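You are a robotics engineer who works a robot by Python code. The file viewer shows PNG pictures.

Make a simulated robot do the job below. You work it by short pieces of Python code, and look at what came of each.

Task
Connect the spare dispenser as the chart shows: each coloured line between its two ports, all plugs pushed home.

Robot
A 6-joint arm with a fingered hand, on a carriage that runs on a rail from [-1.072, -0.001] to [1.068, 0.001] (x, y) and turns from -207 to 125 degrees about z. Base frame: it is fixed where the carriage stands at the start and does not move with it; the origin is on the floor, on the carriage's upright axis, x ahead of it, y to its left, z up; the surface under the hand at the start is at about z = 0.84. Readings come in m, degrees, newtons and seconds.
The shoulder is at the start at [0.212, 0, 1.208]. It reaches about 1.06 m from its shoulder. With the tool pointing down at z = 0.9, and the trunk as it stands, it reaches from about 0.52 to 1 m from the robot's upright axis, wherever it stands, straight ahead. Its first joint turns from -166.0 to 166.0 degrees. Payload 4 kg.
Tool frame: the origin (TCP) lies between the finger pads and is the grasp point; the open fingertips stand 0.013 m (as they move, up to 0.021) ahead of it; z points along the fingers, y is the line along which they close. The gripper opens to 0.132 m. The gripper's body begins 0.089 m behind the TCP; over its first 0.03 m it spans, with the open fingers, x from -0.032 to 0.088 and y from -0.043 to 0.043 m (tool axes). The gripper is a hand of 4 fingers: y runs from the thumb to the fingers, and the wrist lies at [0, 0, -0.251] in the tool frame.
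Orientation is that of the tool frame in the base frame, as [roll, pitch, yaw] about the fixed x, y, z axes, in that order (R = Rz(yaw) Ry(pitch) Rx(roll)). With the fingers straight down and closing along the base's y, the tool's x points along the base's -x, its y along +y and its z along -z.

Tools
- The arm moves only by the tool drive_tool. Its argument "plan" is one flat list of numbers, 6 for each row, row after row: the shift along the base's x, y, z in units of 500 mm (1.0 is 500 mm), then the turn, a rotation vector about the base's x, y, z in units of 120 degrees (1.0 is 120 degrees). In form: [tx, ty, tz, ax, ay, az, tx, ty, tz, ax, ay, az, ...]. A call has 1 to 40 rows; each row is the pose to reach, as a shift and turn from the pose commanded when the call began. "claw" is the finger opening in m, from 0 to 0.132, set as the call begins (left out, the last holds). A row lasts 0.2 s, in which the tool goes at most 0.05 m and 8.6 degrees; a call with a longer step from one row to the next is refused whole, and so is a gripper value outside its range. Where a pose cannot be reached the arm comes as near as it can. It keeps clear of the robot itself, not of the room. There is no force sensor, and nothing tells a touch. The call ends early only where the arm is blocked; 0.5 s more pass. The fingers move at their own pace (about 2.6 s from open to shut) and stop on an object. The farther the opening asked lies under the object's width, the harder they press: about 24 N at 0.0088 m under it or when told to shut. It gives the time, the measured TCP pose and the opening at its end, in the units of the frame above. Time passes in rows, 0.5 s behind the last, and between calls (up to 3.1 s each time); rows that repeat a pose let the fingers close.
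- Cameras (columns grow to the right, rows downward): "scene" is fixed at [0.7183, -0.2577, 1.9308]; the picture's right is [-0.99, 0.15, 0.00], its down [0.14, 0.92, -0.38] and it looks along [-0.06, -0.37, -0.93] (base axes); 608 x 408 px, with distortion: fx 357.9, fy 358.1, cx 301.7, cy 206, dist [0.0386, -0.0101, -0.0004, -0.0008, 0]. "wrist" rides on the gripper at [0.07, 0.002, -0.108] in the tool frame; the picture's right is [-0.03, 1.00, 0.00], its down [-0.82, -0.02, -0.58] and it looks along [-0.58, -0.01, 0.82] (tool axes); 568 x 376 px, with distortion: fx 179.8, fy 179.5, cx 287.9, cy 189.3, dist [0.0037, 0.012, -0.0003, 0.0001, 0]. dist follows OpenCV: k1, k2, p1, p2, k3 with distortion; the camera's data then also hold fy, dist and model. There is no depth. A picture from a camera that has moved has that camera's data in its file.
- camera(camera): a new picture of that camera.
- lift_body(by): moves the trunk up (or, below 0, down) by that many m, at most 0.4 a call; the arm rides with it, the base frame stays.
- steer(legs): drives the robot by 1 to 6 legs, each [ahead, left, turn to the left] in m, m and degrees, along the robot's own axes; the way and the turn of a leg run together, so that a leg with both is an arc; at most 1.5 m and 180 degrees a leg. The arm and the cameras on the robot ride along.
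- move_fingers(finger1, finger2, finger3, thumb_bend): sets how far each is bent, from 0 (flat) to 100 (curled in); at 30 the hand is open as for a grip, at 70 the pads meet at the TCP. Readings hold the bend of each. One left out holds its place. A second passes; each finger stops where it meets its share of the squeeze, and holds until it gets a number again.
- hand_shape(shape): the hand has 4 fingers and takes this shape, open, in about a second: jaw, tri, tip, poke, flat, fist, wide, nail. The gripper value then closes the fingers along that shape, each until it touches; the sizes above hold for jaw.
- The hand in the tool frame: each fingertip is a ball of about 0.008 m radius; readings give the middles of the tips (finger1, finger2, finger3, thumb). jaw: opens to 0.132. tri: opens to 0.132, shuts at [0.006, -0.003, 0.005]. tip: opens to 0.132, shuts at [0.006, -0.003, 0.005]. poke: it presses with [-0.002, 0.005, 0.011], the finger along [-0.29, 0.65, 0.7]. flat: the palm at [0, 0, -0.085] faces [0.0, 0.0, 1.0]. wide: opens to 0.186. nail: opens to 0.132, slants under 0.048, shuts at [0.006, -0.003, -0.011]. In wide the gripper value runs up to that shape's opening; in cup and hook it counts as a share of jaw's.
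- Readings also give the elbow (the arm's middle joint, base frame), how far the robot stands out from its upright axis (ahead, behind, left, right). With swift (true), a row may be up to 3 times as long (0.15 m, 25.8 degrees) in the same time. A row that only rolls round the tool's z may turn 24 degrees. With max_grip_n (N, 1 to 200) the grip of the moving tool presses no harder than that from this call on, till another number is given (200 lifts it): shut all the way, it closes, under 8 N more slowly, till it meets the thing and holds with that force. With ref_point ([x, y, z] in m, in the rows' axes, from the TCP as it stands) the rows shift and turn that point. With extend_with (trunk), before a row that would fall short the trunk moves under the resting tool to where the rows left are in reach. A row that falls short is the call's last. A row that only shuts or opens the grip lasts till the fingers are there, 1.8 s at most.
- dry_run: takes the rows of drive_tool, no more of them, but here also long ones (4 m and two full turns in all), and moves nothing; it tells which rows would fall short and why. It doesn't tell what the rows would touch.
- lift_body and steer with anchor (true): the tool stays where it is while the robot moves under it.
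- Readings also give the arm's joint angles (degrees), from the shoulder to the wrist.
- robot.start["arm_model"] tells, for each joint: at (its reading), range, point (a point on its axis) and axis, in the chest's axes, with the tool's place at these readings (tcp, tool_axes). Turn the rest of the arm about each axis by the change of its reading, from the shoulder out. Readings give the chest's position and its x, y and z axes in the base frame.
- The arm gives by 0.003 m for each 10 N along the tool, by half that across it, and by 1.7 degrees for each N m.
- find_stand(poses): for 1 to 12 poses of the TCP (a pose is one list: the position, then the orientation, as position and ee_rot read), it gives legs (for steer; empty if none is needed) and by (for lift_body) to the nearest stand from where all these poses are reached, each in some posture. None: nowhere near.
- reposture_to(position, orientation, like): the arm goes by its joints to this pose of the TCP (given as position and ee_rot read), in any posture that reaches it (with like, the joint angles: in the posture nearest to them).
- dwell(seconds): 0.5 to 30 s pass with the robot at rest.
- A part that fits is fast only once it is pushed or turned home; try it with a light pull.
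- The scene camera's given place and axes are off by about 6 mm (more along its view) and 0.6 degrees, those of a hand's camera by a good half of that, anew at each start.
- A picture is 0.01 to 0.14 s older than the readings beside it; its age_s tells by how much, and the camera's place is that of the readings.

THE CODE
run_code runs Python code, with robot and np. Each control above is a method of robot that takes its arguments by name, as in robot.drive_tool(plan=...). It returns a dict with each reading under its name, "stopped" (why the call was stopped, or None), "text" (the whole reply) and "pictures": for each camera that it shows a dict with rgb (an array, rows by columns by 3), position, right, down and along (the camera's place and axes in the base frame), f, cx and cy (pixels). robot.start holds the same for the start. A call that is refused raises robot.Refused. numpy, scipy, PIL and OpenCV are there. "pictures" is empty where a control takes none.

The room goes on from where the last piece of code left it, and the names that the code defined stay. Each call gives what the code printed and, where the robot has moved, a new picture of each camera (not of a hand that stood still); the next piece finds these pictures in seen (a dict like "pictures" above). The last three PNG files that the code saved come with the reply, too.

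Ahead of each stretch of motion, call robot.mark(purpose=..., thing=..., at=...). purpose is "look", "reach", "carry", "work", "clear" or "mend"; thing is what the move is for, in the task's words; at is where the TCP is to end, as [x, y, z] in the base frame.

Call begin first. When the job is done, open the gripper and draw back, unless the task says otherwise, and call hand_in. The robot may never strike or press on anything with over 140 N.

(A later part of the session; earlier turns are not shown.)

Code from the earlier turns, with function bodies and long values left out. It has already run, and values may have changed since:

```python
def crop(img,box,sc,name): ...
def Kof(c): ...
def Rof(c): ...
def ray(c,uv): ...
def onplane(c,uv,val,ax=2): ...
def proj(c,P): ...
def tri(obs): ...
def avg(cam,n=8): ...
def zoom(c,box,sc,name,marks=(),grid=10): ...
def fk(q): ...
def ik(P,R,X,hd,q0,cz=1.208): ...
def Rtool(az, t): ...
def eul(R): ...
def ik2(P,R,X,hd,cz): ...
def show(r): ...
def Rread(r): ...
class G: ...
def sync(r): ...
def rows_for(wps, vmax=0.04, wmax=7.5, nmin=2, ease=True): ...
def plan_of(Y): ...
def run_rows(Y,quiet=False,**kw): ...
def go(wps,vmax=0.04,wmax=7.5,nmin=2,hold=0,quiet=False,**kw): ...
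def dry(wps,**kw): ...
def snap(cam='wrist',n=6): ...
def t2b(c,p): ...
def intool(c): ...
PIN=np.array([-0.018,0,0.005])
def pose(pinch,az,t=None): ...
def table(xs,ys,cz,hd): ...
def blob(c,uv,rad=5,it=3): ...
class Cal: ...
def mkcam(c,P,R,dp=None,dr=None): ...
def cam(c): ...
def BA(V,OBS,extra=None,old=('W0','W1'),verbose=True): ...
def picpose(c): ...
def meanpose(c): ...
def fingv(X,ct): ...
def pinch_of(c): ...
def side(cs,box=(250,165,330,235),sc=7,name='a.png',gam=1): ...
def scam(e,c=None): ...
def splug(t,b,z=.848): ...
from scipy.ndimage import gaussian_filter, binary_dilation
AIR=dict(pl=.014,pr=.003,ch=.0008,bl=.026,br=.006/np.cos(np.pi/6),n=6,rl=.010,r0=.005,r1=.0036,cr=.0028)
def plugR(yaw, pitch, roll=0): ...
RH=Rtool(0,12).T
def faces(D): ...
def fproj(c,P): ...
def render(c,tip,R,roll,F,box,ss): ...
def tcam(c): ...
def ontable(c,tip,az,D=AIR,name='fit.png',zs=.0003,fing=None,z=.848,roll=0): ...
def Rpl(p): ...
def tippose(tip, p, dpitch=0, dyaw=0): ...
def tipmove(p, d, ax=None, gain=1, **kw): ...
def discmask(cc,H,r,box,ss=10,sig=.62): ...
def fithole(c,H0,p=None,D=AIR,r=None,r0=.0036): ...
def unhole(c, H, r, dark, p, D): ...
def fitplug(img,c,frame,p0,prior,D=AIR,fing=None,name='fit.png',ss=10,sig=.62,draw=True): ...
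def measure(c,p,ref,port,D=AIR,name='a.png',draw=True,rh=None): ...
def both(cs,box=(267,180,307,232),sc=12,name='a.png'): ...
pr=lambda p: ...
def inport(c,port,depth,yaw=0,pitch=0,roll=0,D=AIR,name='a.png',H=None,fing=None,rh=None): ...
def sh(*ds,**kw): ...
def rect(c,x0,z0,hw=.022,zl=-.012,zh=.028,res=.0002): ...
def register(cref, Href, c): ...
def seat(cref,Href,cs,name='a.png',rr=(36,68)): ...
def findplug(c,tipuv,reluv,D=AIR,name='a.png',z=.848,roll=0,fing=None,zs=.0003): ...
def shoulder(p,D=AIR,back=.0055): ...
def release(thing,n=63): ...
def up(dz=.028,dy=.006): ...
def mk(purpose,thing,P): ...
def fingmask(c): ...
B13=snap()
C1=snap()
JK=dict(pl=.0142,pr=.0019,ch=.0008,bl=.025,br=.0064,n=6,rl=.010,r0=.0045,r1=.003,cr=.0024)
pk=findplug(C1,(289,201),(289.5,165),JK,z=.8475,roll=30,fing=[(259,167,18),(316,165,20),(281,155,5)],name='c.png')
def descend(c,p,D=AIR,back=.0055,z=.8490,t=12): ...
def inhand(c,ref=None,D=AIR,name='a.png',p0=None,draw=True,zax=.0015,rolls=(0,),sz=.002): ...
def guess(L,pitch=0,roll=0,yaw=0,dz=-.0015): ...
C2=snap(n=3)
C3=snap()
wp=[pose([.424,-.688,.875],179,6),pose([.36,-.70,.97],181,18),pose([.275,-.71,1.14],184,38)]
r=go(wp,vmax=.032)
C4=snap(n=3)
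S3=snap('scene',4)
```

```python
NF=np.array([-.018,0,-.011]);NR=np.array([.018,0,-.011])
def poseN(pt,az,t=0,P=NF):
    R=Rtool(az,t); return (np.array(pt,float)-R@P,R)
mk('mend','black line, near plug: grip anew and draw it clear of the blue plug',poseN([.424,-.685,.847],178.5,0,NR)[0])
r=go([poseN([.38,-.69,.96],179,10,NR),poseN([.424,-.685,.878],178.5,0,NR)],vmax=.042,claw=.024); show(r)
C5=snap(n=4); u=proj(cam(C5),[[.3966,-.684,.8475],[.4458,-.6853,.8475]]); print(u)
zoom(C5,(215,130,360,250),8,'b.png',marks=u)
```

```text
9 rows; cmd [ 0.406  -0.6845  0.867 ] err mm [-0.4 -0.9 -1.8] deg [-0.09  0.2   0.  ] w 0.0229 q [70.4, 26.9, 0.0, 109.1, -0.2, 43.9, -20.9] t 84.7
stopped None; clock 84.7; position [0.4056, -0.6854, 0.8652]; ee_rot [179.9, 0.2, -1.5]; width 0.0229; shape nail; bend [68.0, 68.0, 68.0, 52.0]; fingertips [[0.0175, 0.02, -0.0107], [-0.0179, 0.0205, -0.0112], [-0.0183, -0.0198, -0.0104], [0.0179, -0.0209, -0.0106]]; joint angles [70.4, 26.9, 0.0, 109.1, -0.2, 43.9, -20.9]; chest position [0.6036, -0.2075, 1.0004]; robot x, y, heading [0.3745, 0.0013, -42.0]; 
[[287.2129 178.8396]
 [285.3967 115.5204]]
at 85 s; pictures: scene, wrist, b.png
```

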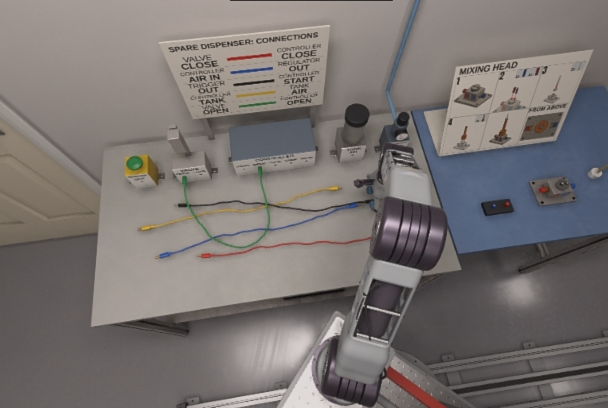

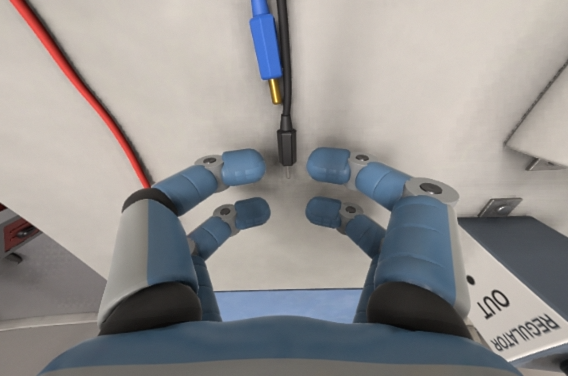

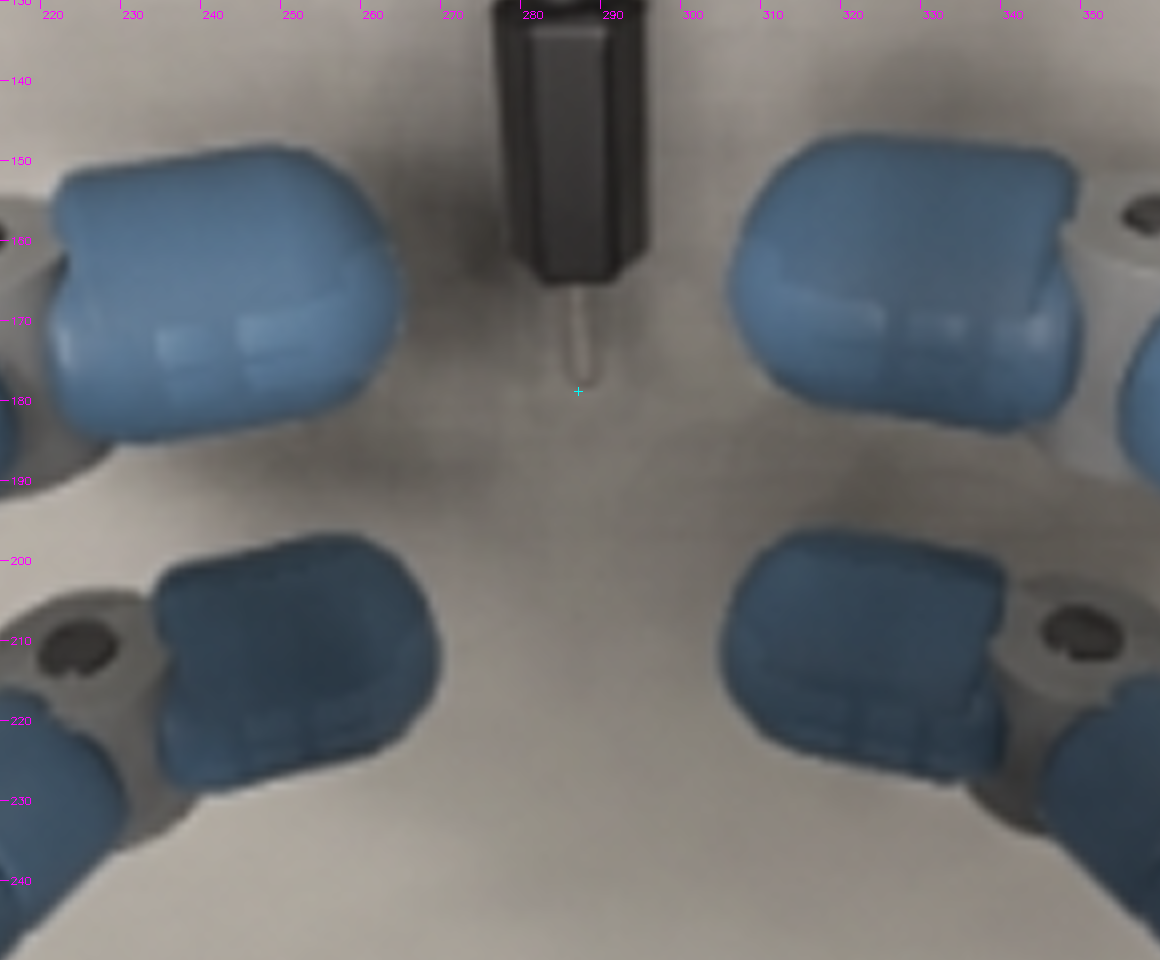

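```python
r=go([poseN([.4255,-.6842,.8475],178.5,0,NR)],vmax=.016); show(r)
C6=snap(n=3); print(meanpose(C6)[0]+meanpose(C6)[1]@NR)
r=run_rows(np.zeros((1,6)),claw=0.0,max_grip_n=12); show(r)
C7=snap(n=4); both([C6,C7],box=(245,135,330,235),sc=8,name='b.png')
```

```text
4 rows; cmd [ 0.4075 -0.6837  0.8365] err mm [-0.4 -1.9 -1.2] deg [-0.19  0.21  0.  ] w 0.0229 q [70.4, 29.4, 0.0, 110.5, -0.1, 39.9, -20.8] t 85.9
stopped None; clock 85.9; position [0.4071, -0.6856, 0.8353]; ee_rot [179.8, 0.2, -1.5]; width 0.0229; shape nail; bend [69.0, 68.0, 68.0, 52.0]; fingertips [[0.0175, 0.02, -0.0107], [-0.0179, 0.0205, -0.0112], [-0.0183, -0.0198, -0.0104], [0.0179, -0.0209, -0.0106]]; joint angles [70.4, 29.4, 0.0, 110.5, -0.1, 39.9, -20.8]; chest position [0.6036, -0.2074, 1.0005]; robot x, y, heading [0.3745, 0.0013, -42.0]; 
[ 0.4247 -0.6846  0.8468]
1 rows; cmd [ 0.4075 -0.6837  0.8365] err mm [-0.2 -1.8 -1.2] deg [-0.19  0.21  0.  ] w 0.0137 q [70.4, 29.4, 0.0, 110.6, -0.1, 39.9, -20.8] t 86.6
stopped None; clock 86.6; position [0.4073, -0.6855, 0.8353]; ee_rot [179.8, 0.2, -1.5]; width 0.0137; shape nail; bend [72.0, 72.0, 72.0, 57.0]; fingertips [[0.0182, 0.0138, -0.0105], [-0.018, 0.0141, -0.0115], [-0.0183, -0.0139, -0.0113], [0.0188, -0.0138, -0.0115]]; joint angles [70.4, 29.4, 0.0, 110.6, -0.1, 39.9, -20.8]; chest position [0.6036, -0.2074, 1.0005]; robot x, y, heading [0.3745, 0.0013, -42.0];
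at 87 s; pictures: scene, wrist, b.png
```

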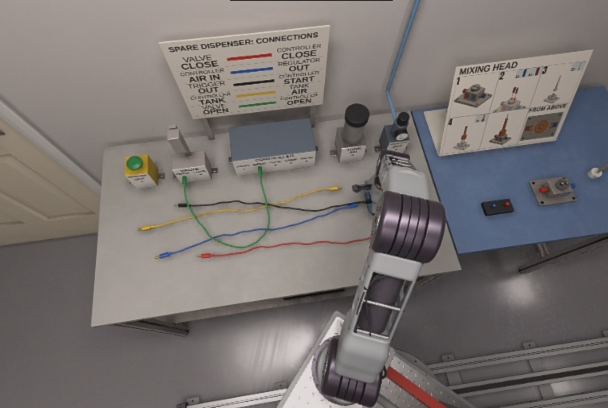

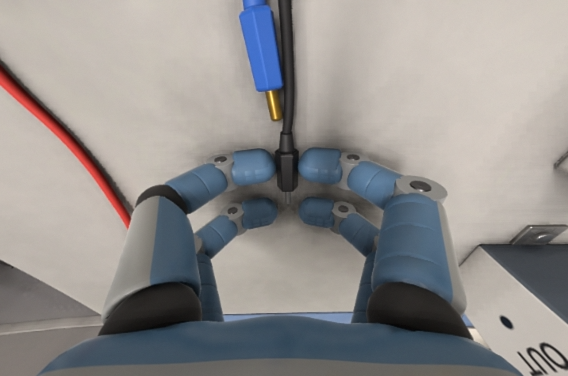

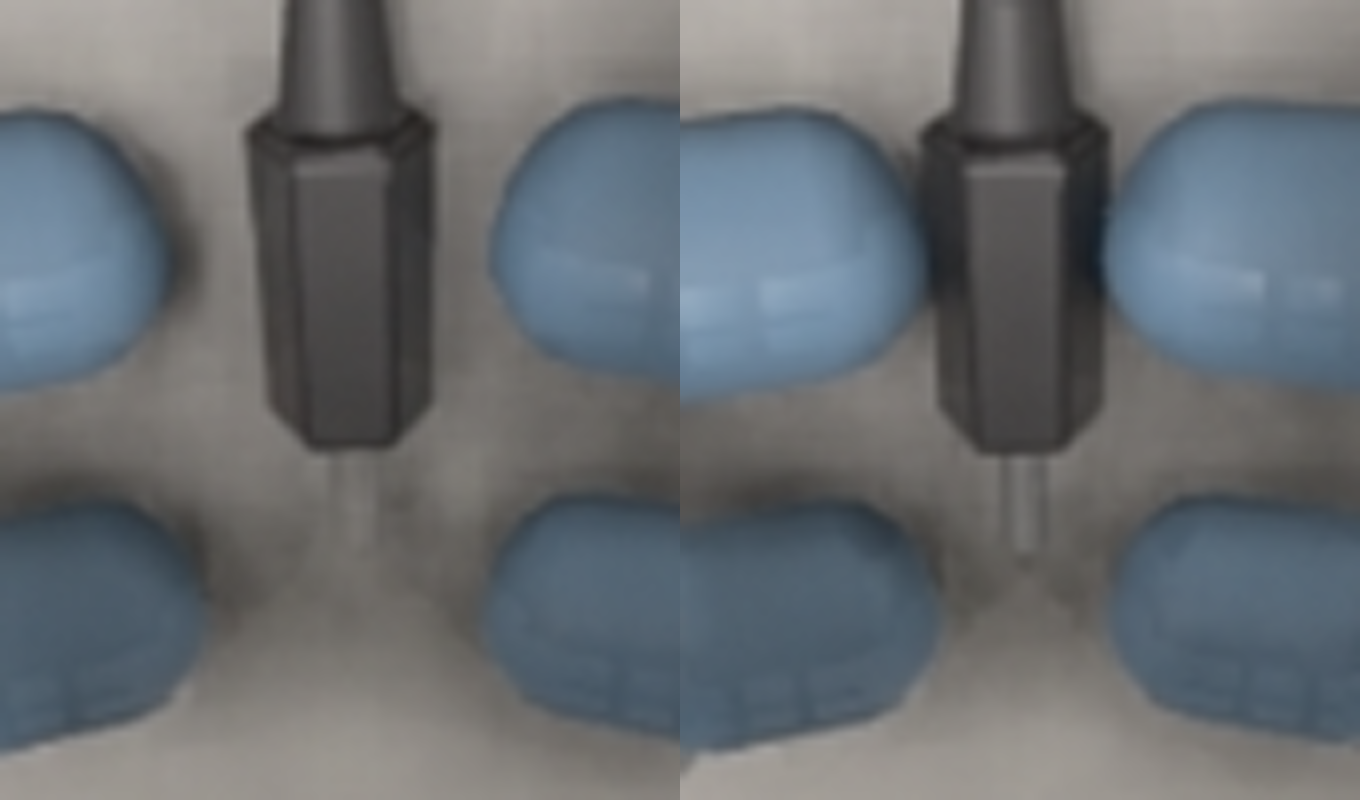

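```python
r=run_rows(np.array([[0,0,0,0,0,0],[0,0,.006,0,0,0],[-.003,0,.014,0,0,0],[-.012,-.001,.02,0,0,0],[-.028,-.003,.023,0,0,0]],float)); show(r)
C8=snap(n=4); both([C7,C8],box=(245,125,330,235),sc=7,name='b.png')
```

```text
5 rows; cmd [ 0.3795 -0.6867  0.8595] err mm [-0.3 -0.4 -0.8] deg [-0.2   0.11  0.  ] w 0.0002 q [73.1, 28.9, 0.0, 107.1, 0.0, 44.0, -23.6] t 88.1
stopped None; clock 88.1; position [0.3792, -0.6871, 0.8587]; ee_rot [179.8, 0.1, -1.5]; width 0.0002; shape nail; bend [75.0, 75.0, 75.0, 84.0]; fingertips [[0.0185, 0.0067, -0.01], [-0.0178, 0.0071, -0.0101], [-0.0182, -0.0057, -0.01], [0.0186, -0.0065, -0.0099]]; joint angles [73.1, 28.9, 0.0, 107.1, 0.0, 44.0, -23.6]; chest position [0.6036, -0.2075, 1.0004]; robot x, y, heading [0.3745, 0.0013, -42.0];
at 88 s; pictures: scene, wrist, b.png
```

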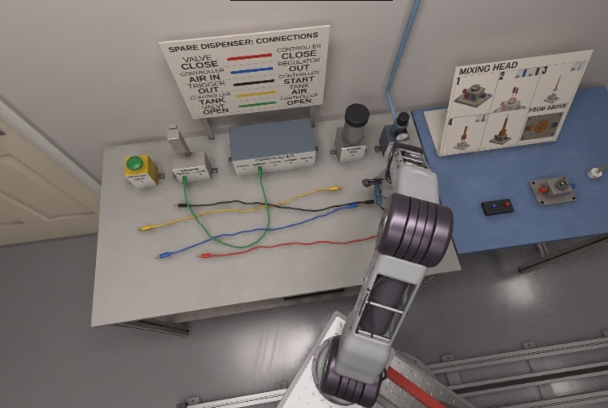

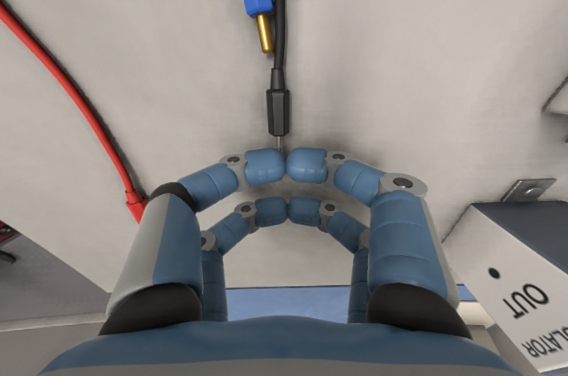

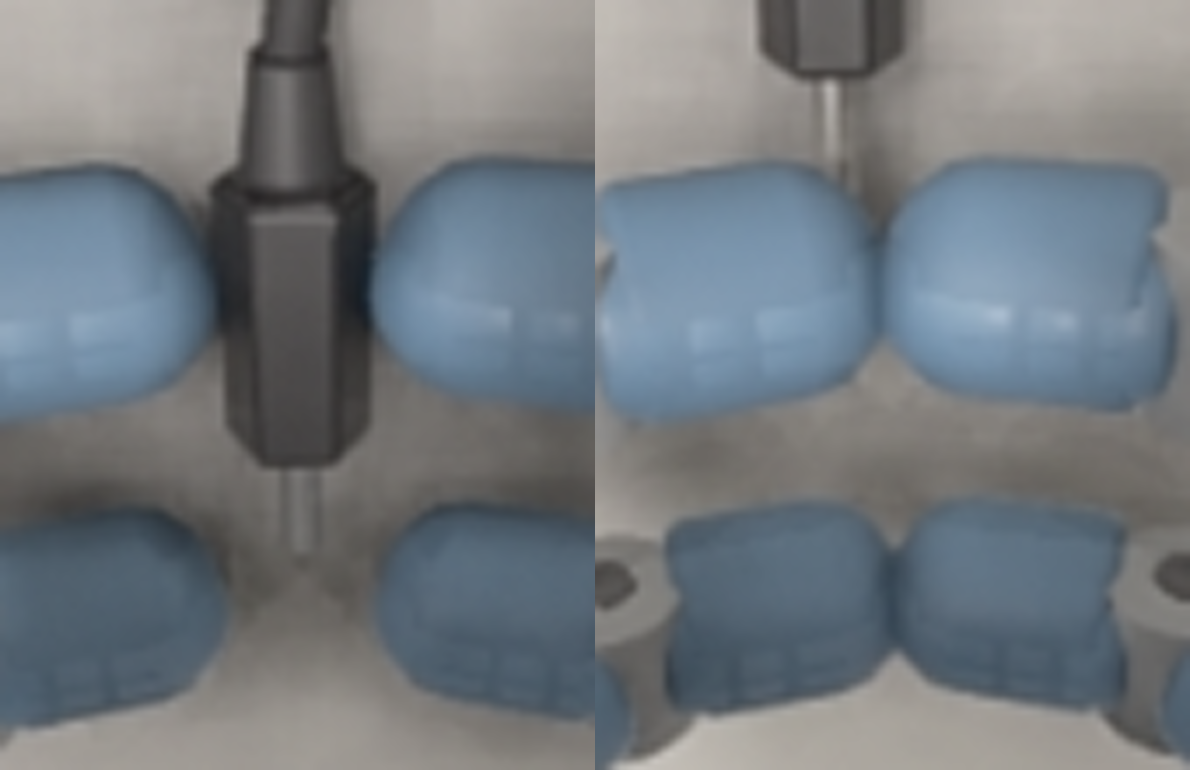

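```python
u=proj(cam(C8),[[.398,-.684,.8475],[.447,-.6853,.8475]]); pk=findplug(C8,u[0],u[1],JK,z=.8475,roll=30,fing=[(266,165,21),(306,165,21)],name='c.png',zs=.003)
pk=findplug(C8,u[0],u[1],JK,z=.8475,roll=30,fing=[(266,165,21),(306,165,21)],name='c.png')
q=shoulder(pk,JK,-.012)
r=go([poseN([q[0]-.006,q[1],.868],178.5,0,NR),poseN([q[0],q[1],.858],178.5,0,NR),poseN([q[0],q[1],.8435],178.5,0,NR)],vmax=.008,claw=.024); show(r)
C9=snap(n=3); print(meanpose(C9)[0]+meanpose(C9)[1]@NR); both([C6,C9],box=(245,125,330,235),sc=7,name='b.png')
```

```text
by hand: len 0.049 az 178.5 | fit tip [ 0.3965 -0.6826  0.8508] az,pitch,roll [176.   -0.9  30.7] rms 12.6
by hand: len 0.049 az 178.5 | fit tip [ 0.3961 -0.6822  0.8477] az,pitch,roll [175.7  -2.4  29.6] rms 11.7
8 rows; cmd [ 0.4052 -0.6838  0.8325] err mm [-0.5 -0.1  4. ] deg [-0.2   0.11  0.1 ] w 0.024 q [70.6, 29.5, 0.0, 110.4, -0.1, 39.8, -21.1] t 90.2
stopped None; clock 90.2; position [0.4047, -0.6839, 0.8365]; ee_rot [179.8, 0.1, -1.4]; width 0.024; shape nail; bend [69.0, 69.0, 69.0, 52.0]; fingertips [[0.018, 0.0205, -0.0122], [-0.0181, 0.0188, -0.0114], [-0.0187, -0.0198, -0.012], [0.0185, -0.0201, -0.0127]]; joint angles [70.6, 29.5, 0.0, 110.4, -0.1, 39.8, -21.1]; chest position [0.6036, -0.2072, 1.0006]; robot x, y, heading [0.3745, 0.0013, -42.0]; 
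[ 0.4242 -0.6839  0.8474]
at 90 s; pictures: scene, wrist, c.png, b.png
```

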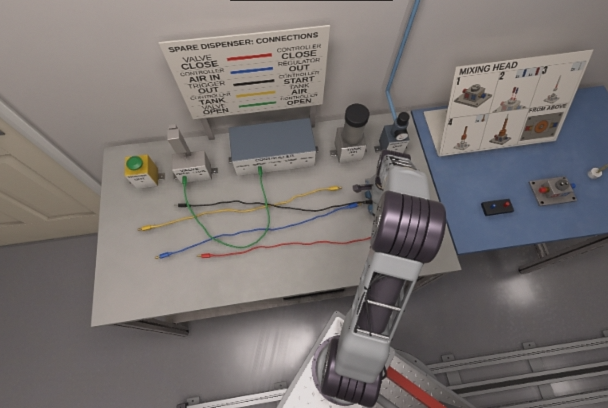

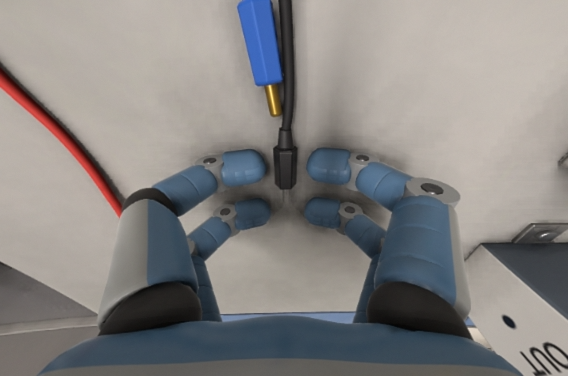

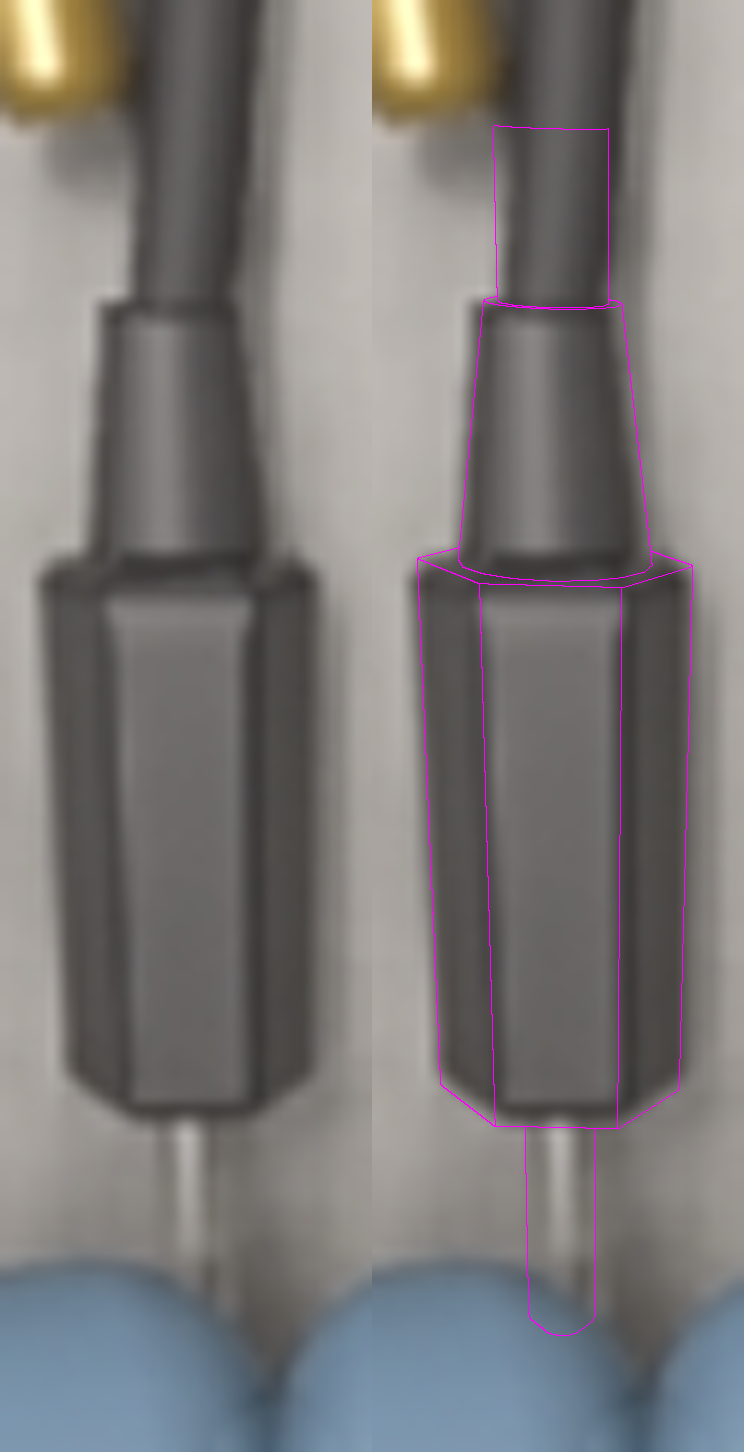

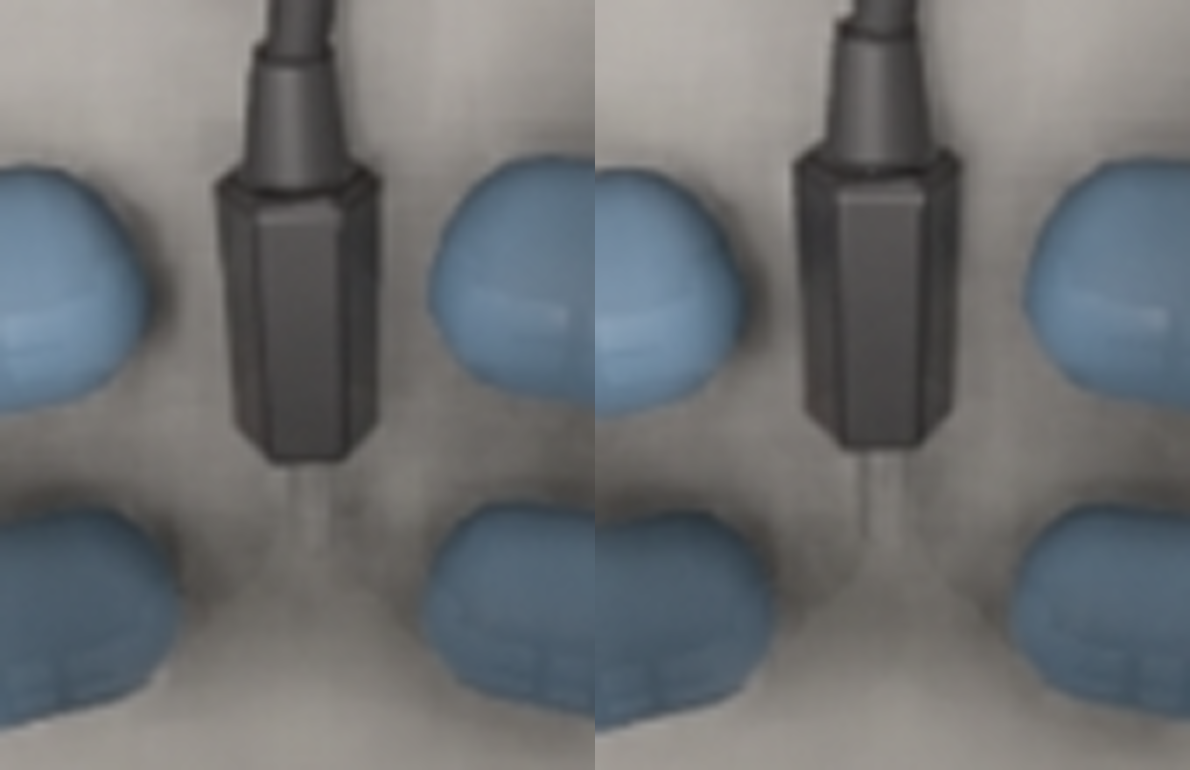

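```python
cc=cam(C9); u=proj(cc,[[.397,-.683,.8475],[.446,-.6853,.8475]]); pk=findplug(C9,u[0],u[1],JK,z=.8475,roll=30,fing=[(249,166,19),(324,165,19),(256,212,16),(320,211,16)],name='c.png')
d=shoulder(pk,JK,.0052)-(cc['tP']+cc['tR']@NR); d[2]=0; print(d)
r=sh(d*.3+[0,0,.007],d*.9+[0,0,.007],d+[0,0,.0015],vmax=.008); 
r=run_rows(np.zeros((1,6)),claw=0.0,max_grip_n=10); show(r)
C10=snap(n=3)
r=run_rows(np.array([[0,0,0,0,0,0],[0,0,.007,0,0,0],[-.003,0,.015,0,0,0],[-.012,-.001,.022,0,0,0]],float)); show(r)
C11=snap(n=4); both([C10,C11],box=(245,125,330,235),sc=7,name='b.png')
```

```text
by hand: len 0.0491 az 177.3 | fit tip [ 0.3985 -0.6819  0.8478] az,pitch,roll [176.5  -1.5  29.3] rms 10.3
[ 0.0186 -0.0007  0.    ]
5 rows; cmd [ 0.4238 -0.6845  0.834 ] err mm [-0.5 -0.5  3.3] deg [-0.2   0.11  0.  ] w 0.0249 q [68.7, 28.9, 0.0, 111.5, -0.1, 39.3, -19.1] t 91.7
1 rows; cmd [ 0.4238 -0.6845  0.834 ] err mm [ 0.  -0.7  3.3] deg [-0.2   0.11  0.1 ] w 0.0152 q [68.6, 28.9, 0.0, 111.5, -0.1, 39.3, -19.1] t 92.4
stopped None; clock 92.4; position [0.4238, -0.6852, 0.8373]; ee_rot [179.8, 0.1, -1.4]; width 0.0152; shape nail; bend [72.0, 72.0, 72.0, 57.0]; fingertips [[0.0178, 0.0144, -0.0108], [-0.0186, 0.0138, -0.0105], [-0.0182, -0.0137, -0.0107], [0.0181, -0.0153, -0.0116]]; joint angles [68.6, 28.9, 0.0, 111.5, -0.1, 39.3, -19.1]; chest position [0.6036, -0.2073, 1.0005]; robot x, y, heading [0.3745, 0.0013, -42.0]; 
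4 rows; cmd [ 0.4118 -0.6855  0.856 ] err mm [-1.1 -0.9 -0.3] deg [ 0.2   0.09 -0.  ] w 0.0004 q [69.8, 27.7, 0.0, 109.7, -0.2, 42.8, -20.2] t 94.6
stopped None; clock 94.6; position [0.4107, -0.6864, 0.8557]; ee_rot [-179.8, 0.1, -1.5]; width 0.0004; shape nail; bend [75.0, 75.0, 75.0, 87.0]; fingertips [[0.0176, 0.0057, -0.0119], [-0.0182, 0.006, -0.0105], [-0.0182, -0.0076, -0.0112], [0.0191, -0.0086, -0.0114]]; joint angles [69.8, 27.7, 0.0, 109.7, -0.2, 42.8, -20.2]; chest position [0.6036, -0.2075, 1.0004]; robot x, y, heading [0.3745, 0.0013, -42.0];
at 96 s; pictures: scene, wrist, c.png, b.png
```

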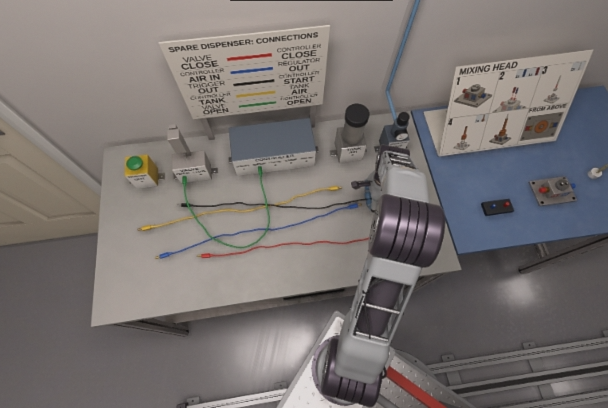

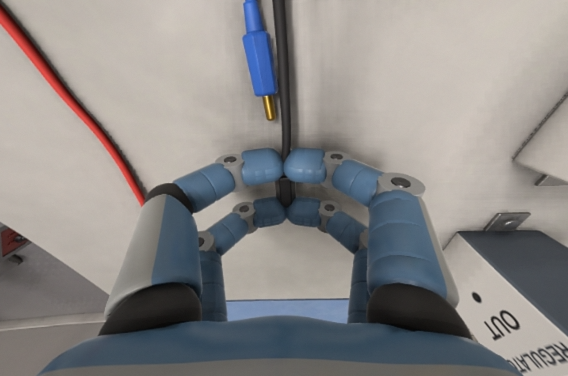

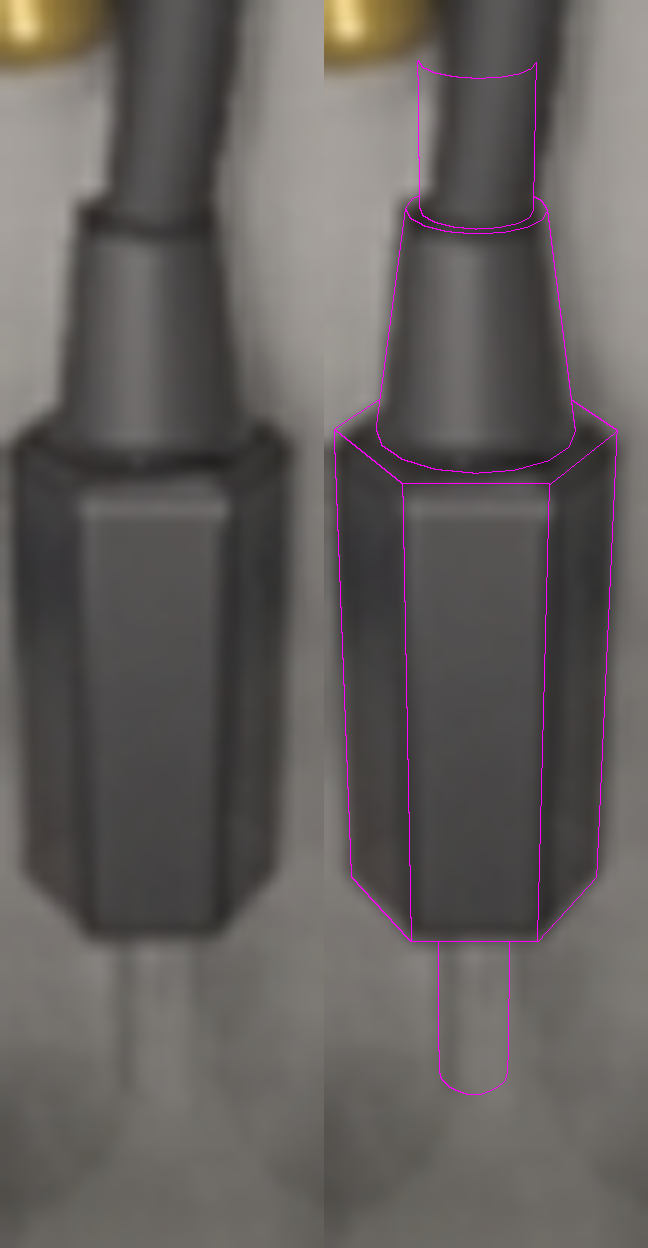

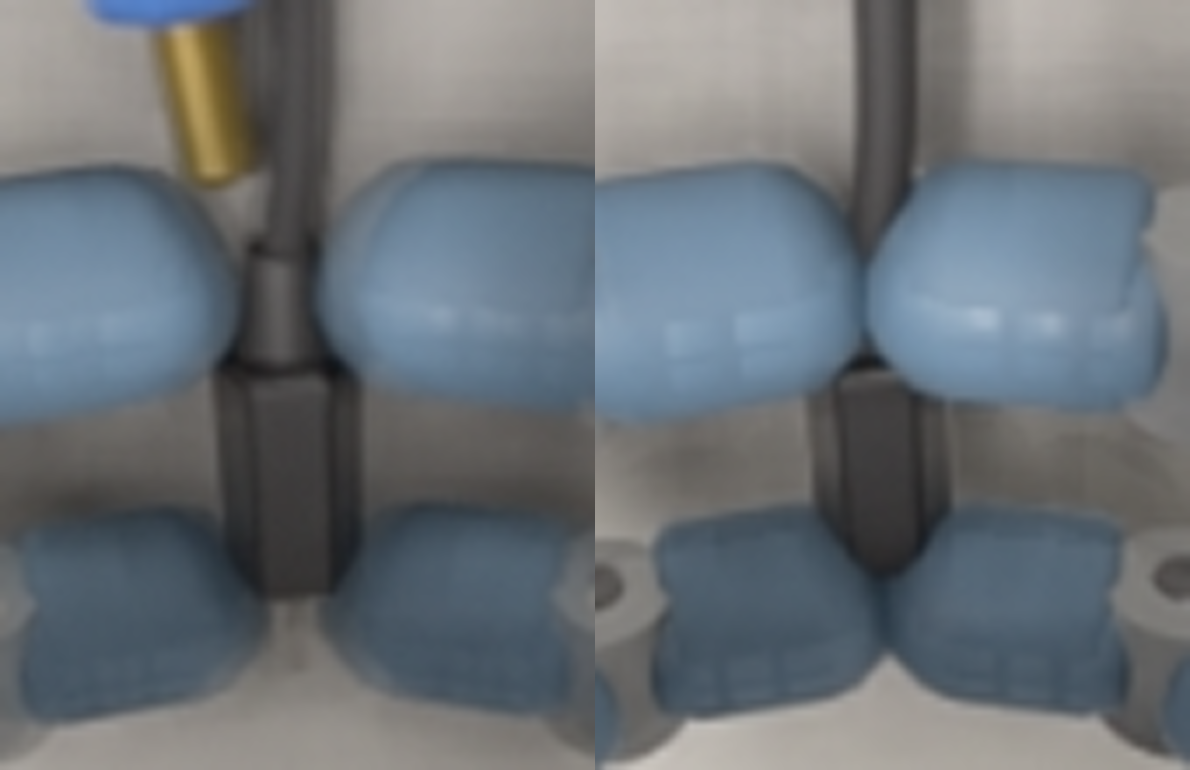

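```python
mk('carry','black line, near plug, toward TRIGGER OUT',[1.10,-.785,.837])
wp=[poseN([.37,-.70,.97],181,20,NR),poseN([.285,-.71,1.13],184,42,NR)]
dry(wp,vmax=.03)
r=go(wp,vmax=.03); show(r)
C12=snap(n=3);S3=snap('scene',4)
zoom(S3,(160,140,420,280),5,'a.png'); both([C11,C12],box=(245,125,330,235),sc=5,name='b.png')
```

```text
every row is in reach
fingertips at the last pose, as now bent (base frame): [[0.285, -0.716, 1.13], [0.258, -0.718, 1.154], [0.256, -0.704, 1.153], [0.284, -0.701, 1.129]]
13 rows; cmd [ 0.2643 -0.7114  1.1339] err mm [-0.5 -0.6 -0.7] deg [ 0.15  0.01 -0.13] w 0.0002 q [67.2, 15.7, 0.0, 92.2, -44.5, 61.6, -4.8] t 99.3
stopped None; clock 99.3; position [0.2638, -0.712, 1.1332]; ee_rot [-179.8, 42.0, 4.0]; width 0.0002; shape nail; bend [76.0, 75.0, 74.0, 87.0]; fingertips [[0.0177, 0.0059, -0.0111], [-0.0182, 0.006, -0.0105], [-0.0176, -0.0081, -0.0098], [0.0191, -0.0086, -0.0114]]; joint angles [67.2, 15.7, 0.0, 92.2, -44.5, 61.6, -4.8]; chest position [0.6036, -0.2075, 1.0004]; robot x, y, heading [0.3745, 0.0013, -42.0];
at 101 s; pictures: scene, wrist, a.png, b.png
```

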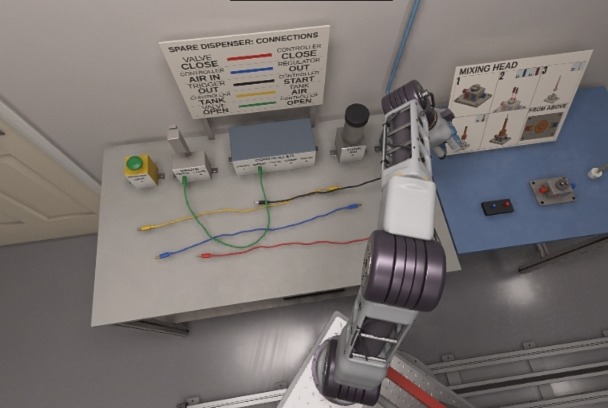

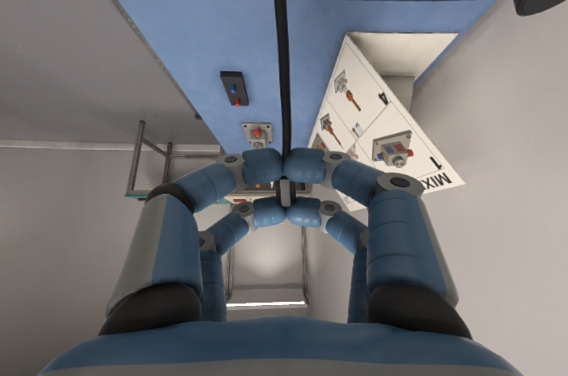

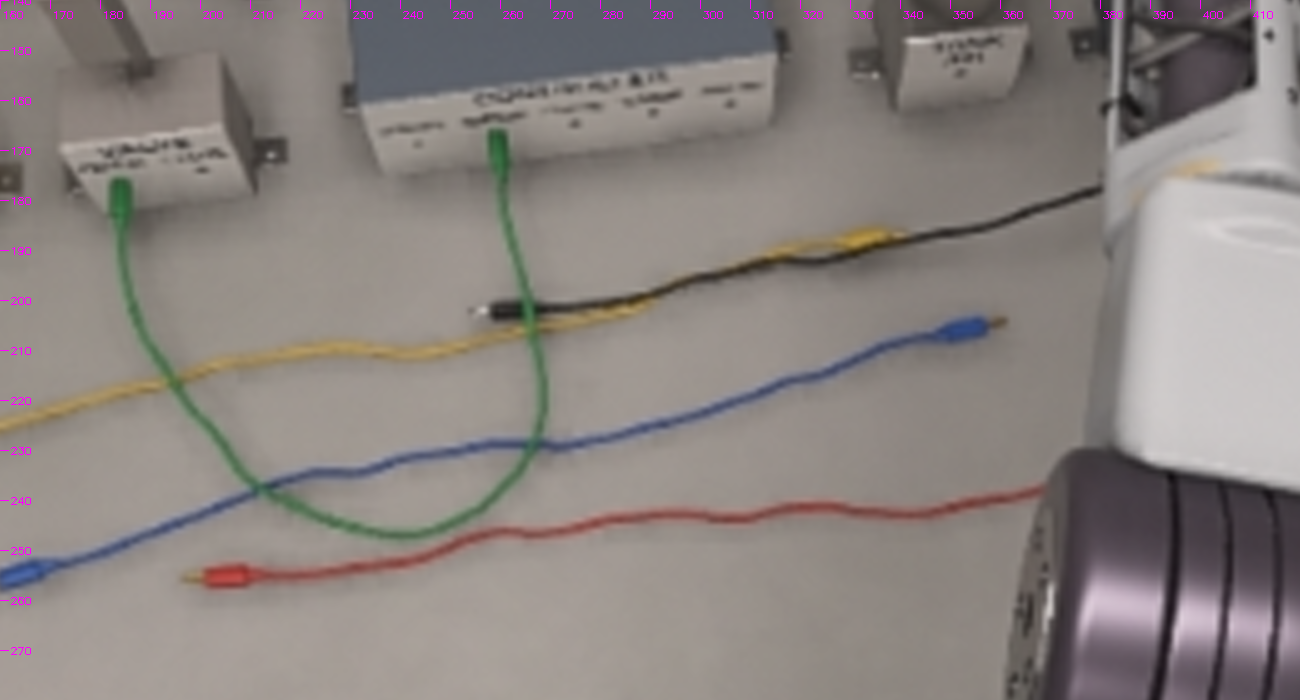

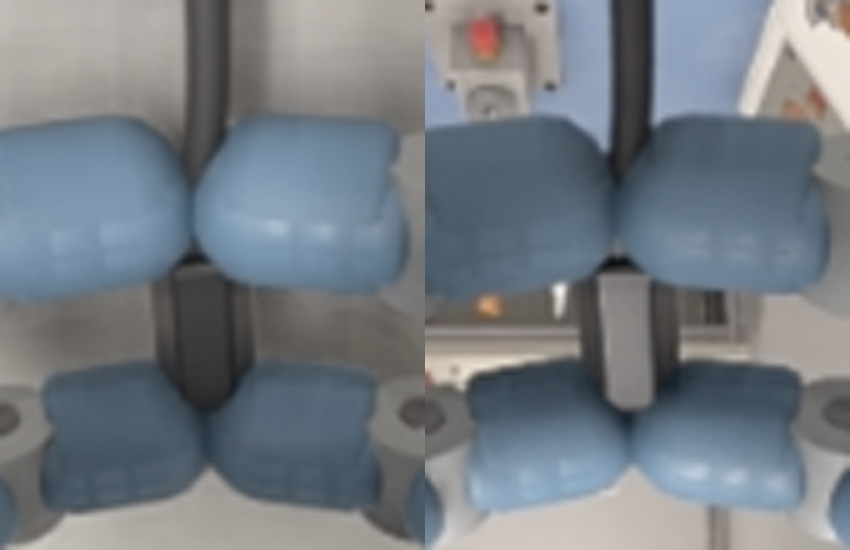

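```python
r0=G.r
r=robot.steer(legs=[[0.05*np.cos(np.radians(42)),0.05*np.sin(np.radians(42)),0]]); show(r)
d=np.array(r['position'])-np.array(r0['position']); print(d)
G.P=(G.P+[d[0],0,0]+np.array(r['position']))/2; G.r=r
wp=[poseN([.345,-.695,1.27],190,55,NR),poseN([.56,-.61,1.33],235,60,NR),poseN([.74,-.575,1.28],268,55,NR)]
dry(wp,vmax=.04)
```

```text
stopped None; clock 102.9; position [0.3127, -0.7105, 1.1348]; ee_rot [-179.7, 42.1, 4.0]; width 0.0002; shape nail; bend [76.0, 75.0, 74.0, 86.0]; fingertips [[0.0177, 0.0059, -0.0111], [-0.0182, 0.006, -0.0105], [-0.0176, -0.0081, -0.0098], [0.0193, -0.0079, -0.0112]]; joint angles [67.2, 15.7, 0.0, 92.3, -44.6, 61.6, -4.7]; chest position [0.6546, -0.2071, 0.9995]; robot x, y, heading [0.4247, 0.0023, -42.2]; 
[0.0489 0.0015 0.0016]
would fall short: row 9, 10, 11, 12, 13, 14, 15, 16, 17 (row 9: the arm would meet the robot's body; short by 0.022 m and 4.0 degrees; another posture of the arm reaches the last pose; with extend_with the robot looks for a place from which the rows are in reach)
fingertips at the last pose, as now bent (base frame): [[0.747, -0.576, 1.279], [0.746, -0.596, 1.309], [0.732, -0.597, 1.308], [0.733, -0.575, 1.279]]
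at 103 s; pictures: scene, wrist
```

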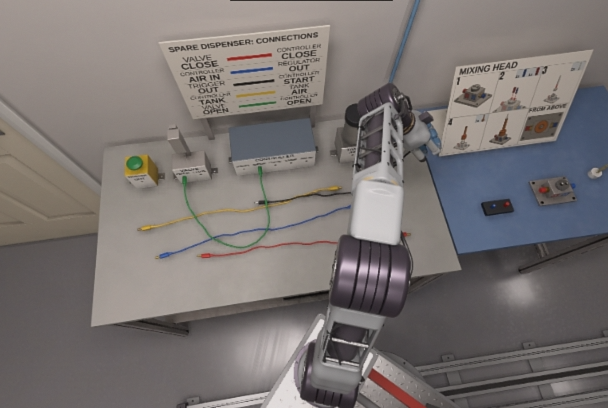

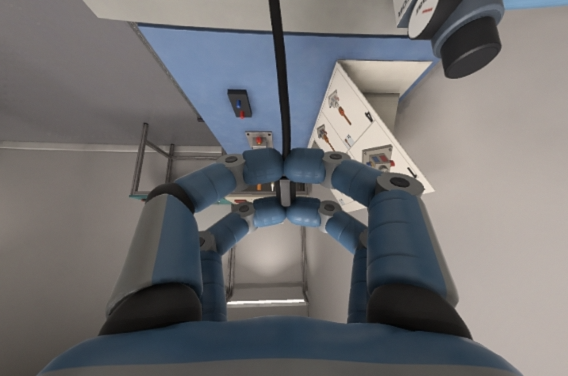

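```python
wp=[poseN([.33,-.70,1.275],190,50,NR),poseN([.56,-.665,1.31],228,40,NR),poseN([.80,-.655,1.25],262,34,NR),poseN([1.0,-.69,1.08],274,20,NR),poseN([1.098,-.762,.895],270,3,NR)]
t_=robot.dry_run(plan=plan_of(rows_for(wp,vmax=.04)))['text']; print(t_)
if t_.startswith('every'):
    r=go(wp,vmax=.04); show(r)
    C13=snap(n=3);S4=snap('scene',4)
    zoom(S4,(160,140,420,280),5,'a.png')
```

```text
every row is in reach
fingertips at the last pose, as now bent (base frame): [[1.105, -0.762, 0.894], [1.105, -0.798, 0.896], [1.091, -0.798, 0.895], [1.091, -0.761, 0.894]]
31 rows; cmd [ 1.098  -0.7806  0.885 ] err mm [ 1.1 -0.5 -0.4] deg [0.2  0.4  0.08] w 0.0002 q [9.4, 50.8, 0.0, 60.9, -2.4, 66.3, -50.6] t 109.6
stopped None; clock 109.6; position [1.0991, -0.7811, 0.8846]; ee_rot [-179.6, 2.8, 90.1]; width 0.0002; shape nail; bend [75.0, 75.0, 74.0, 86.0]; fingertips [[0.0177, 0.0059, -0.0111], [-0.0182, 0.006, -0.0105], [-0.0176, -0.0081, -0.0098], [0.0193, -0.0079, -0.0112]]; joint angles [9.4, 50.8, 0.0, 60.9, -2.4, 66.3, -50.6]; chest position [0.6548, -0.2071, 0.9995]; robot x, y, heading [0.4249, 0.0022, -42.2];
at 110 s; pictures: scene, wrist, a.png
```

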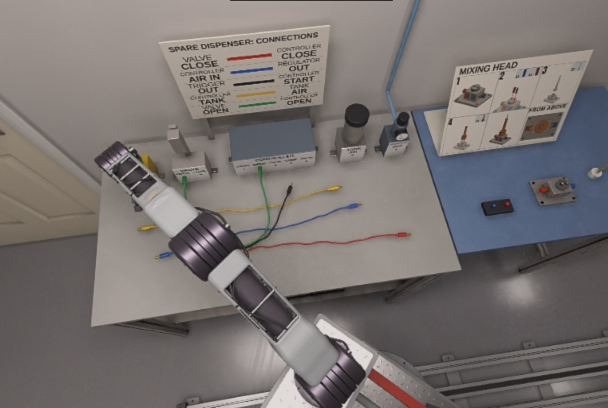

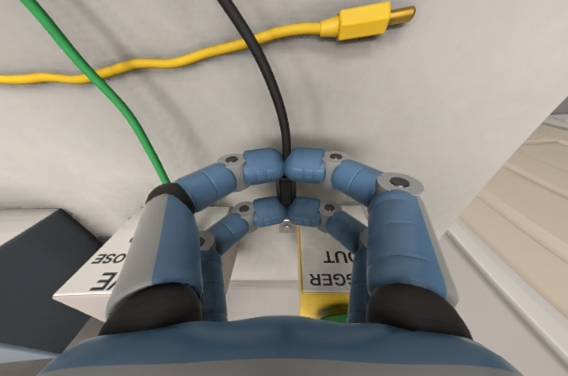

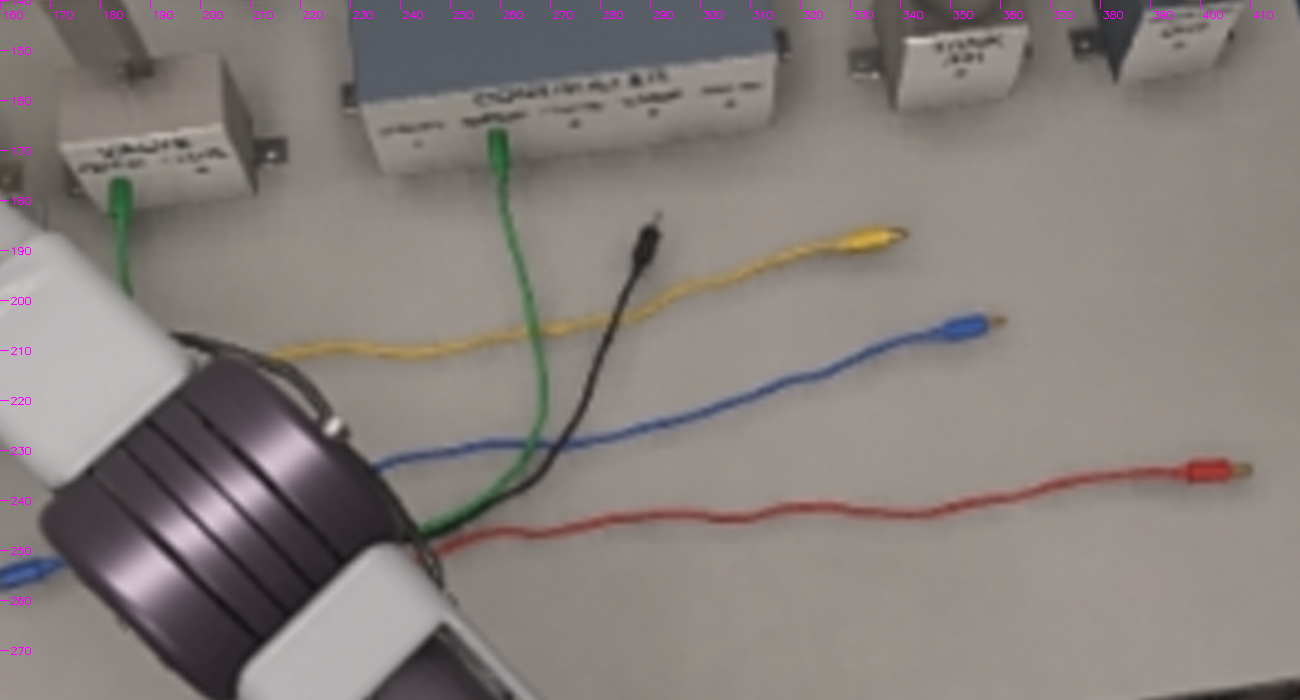

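```python
r=go([poseN([1.098,-.764,.8475],270,0,NR)],vmax=.02)
mk('reach','black line, near plug: grip behind its shoulder',poseN([1.098,-.763,.846],270)[0])
r=run_rows(np.zeros((2,6)),claw=.024); show(r)
C14=snap(n=4); cc=cam(C14); u=proj(cc,[[1.099,-.809,.8475],[1.099,-.76,.8475]])
FN=[(249,166,19),(324,165,19),(256,212,16),(320,211,16)]
pk=findplug(C14,u[0],u[1],JK,z=.8475,roll=30,fing=FN,name='c.png')
```

```text
4 rows; cmd [ 1.098  -0.782   0.8365] err mm [ 1.8 -0.8  3.8] deg [-0.5  0.1  0.1] w 0.0002 q [10.1, 54.5, 0.0, 60.6, -0.5, 64.5, -52.1] t 110.8
2 rows; cmd [ 1.098  -0.782   0.8365] err mm [0.7 0.1 0.6] deg [0.1 0.3 0.1] w 0.0258 q [10.1, 55.0, 0.0, 59.9, -0.4, 65.2, -52.2] t 112.3
stopped None; clock 112.3; position [1.0987, -0.7819, 0.8371]; ee_rot [-179.7, -0.1, 90.1]; width 0.0258; shape nail; bend [69.0, 68.0, 69.0, 51.0]; fingertips [[0.0174, 0.0203, -0.0108], [-0.0177, 0.0212, -0.0111], [-0.0184, -0.0191, -0.0111], [0.0186, -0.0212, -0.0116]]; joint angles [10.1, 55.0, 0.0, 59.9, -0.4, 65.2, -52.2]; chest position [0.6548, -0.207, 0.9995]; robot x, y, heading [0.4249, 0.0022, -42.2]; 
by hand: len 0.049 az -90.0 | fit tip [ 1.1037 -0.8066  0.8475] az,pitch,roll [-83.1  -0.5  33.2] rms 7.4
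at 113 s; pictures: scene, wrist, c.png
```

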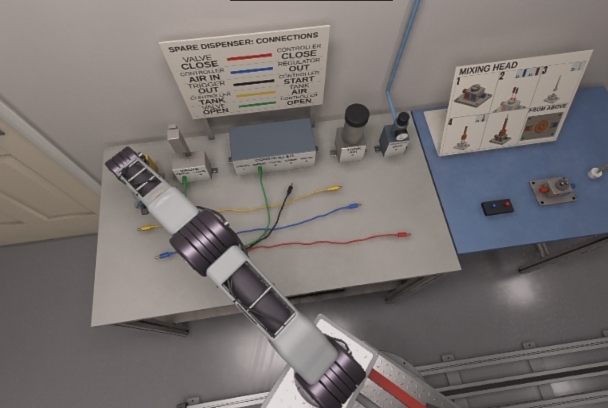

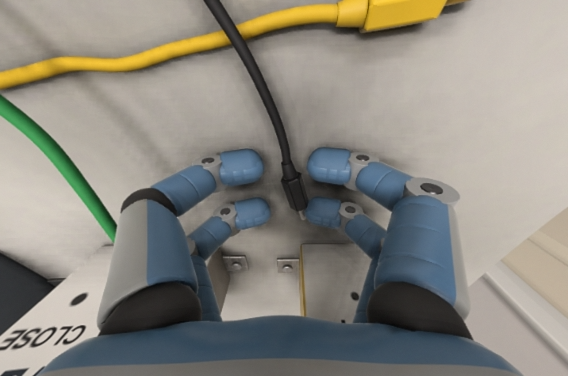

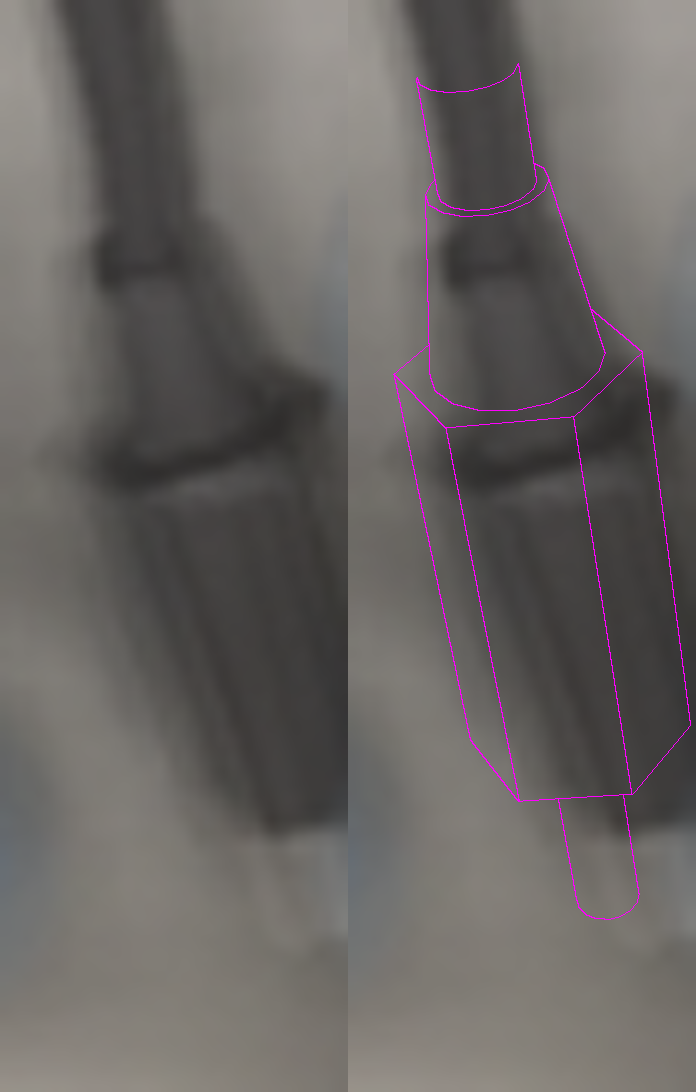

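```python
def avg(cam,n=8):
    ps=[];k=0
    while len(ps)<n and k<40:
        p=robot.camera(camera=cam)['pictures'][cam];k+=1
        if ps and cam=='wrist':
            f=lambda q:(lambda g:g/g.mean())(gaussian_filter(q['rgb'][130:250,250:330].astype(np.float32).mean(2),1))
            if np.abs(f(p)-f(ps[0])).max()>.13: ps=[]
        ps.append(p)
    c=dict(ps[-1]); c['f32']=np.mean([p['rgb'].astype(np.float32) for p in ps],0); c['rgb']=np.clip(c['f32']+.5,0,255).astype(np.uint8); c['k']=k
    return c
C14=snap(n=4); print(C14['k']); cc=cam(C14)
pk=findplug(C14,(302.5,219),(286.5,164),JK,z=.8475,roll=30,fing=FN,name='c.png')
for uv in[(283,150),(272,112),(262,85),(245,55),(232,32)]: print(onplane(cc,uv,.847))
```

```text
4
by hand: len 0.0476 az -76.9 | fit tip [ 1.1103 -0.8084  0.8477] az,pitch,roll [-76.3  -0.4  18.5] rms 5.7
[ 1.0973 -0.7538  0.847 ]
[ 1.0924 -0.7333  0.847 ]
[ 1.0886 -0.7214  0.847 ]
[ 1.0825 -0.7102  0.847 ]
[ 1.0785 -0.7028  0.847 ]
at 114 s; pictures: c.png
```

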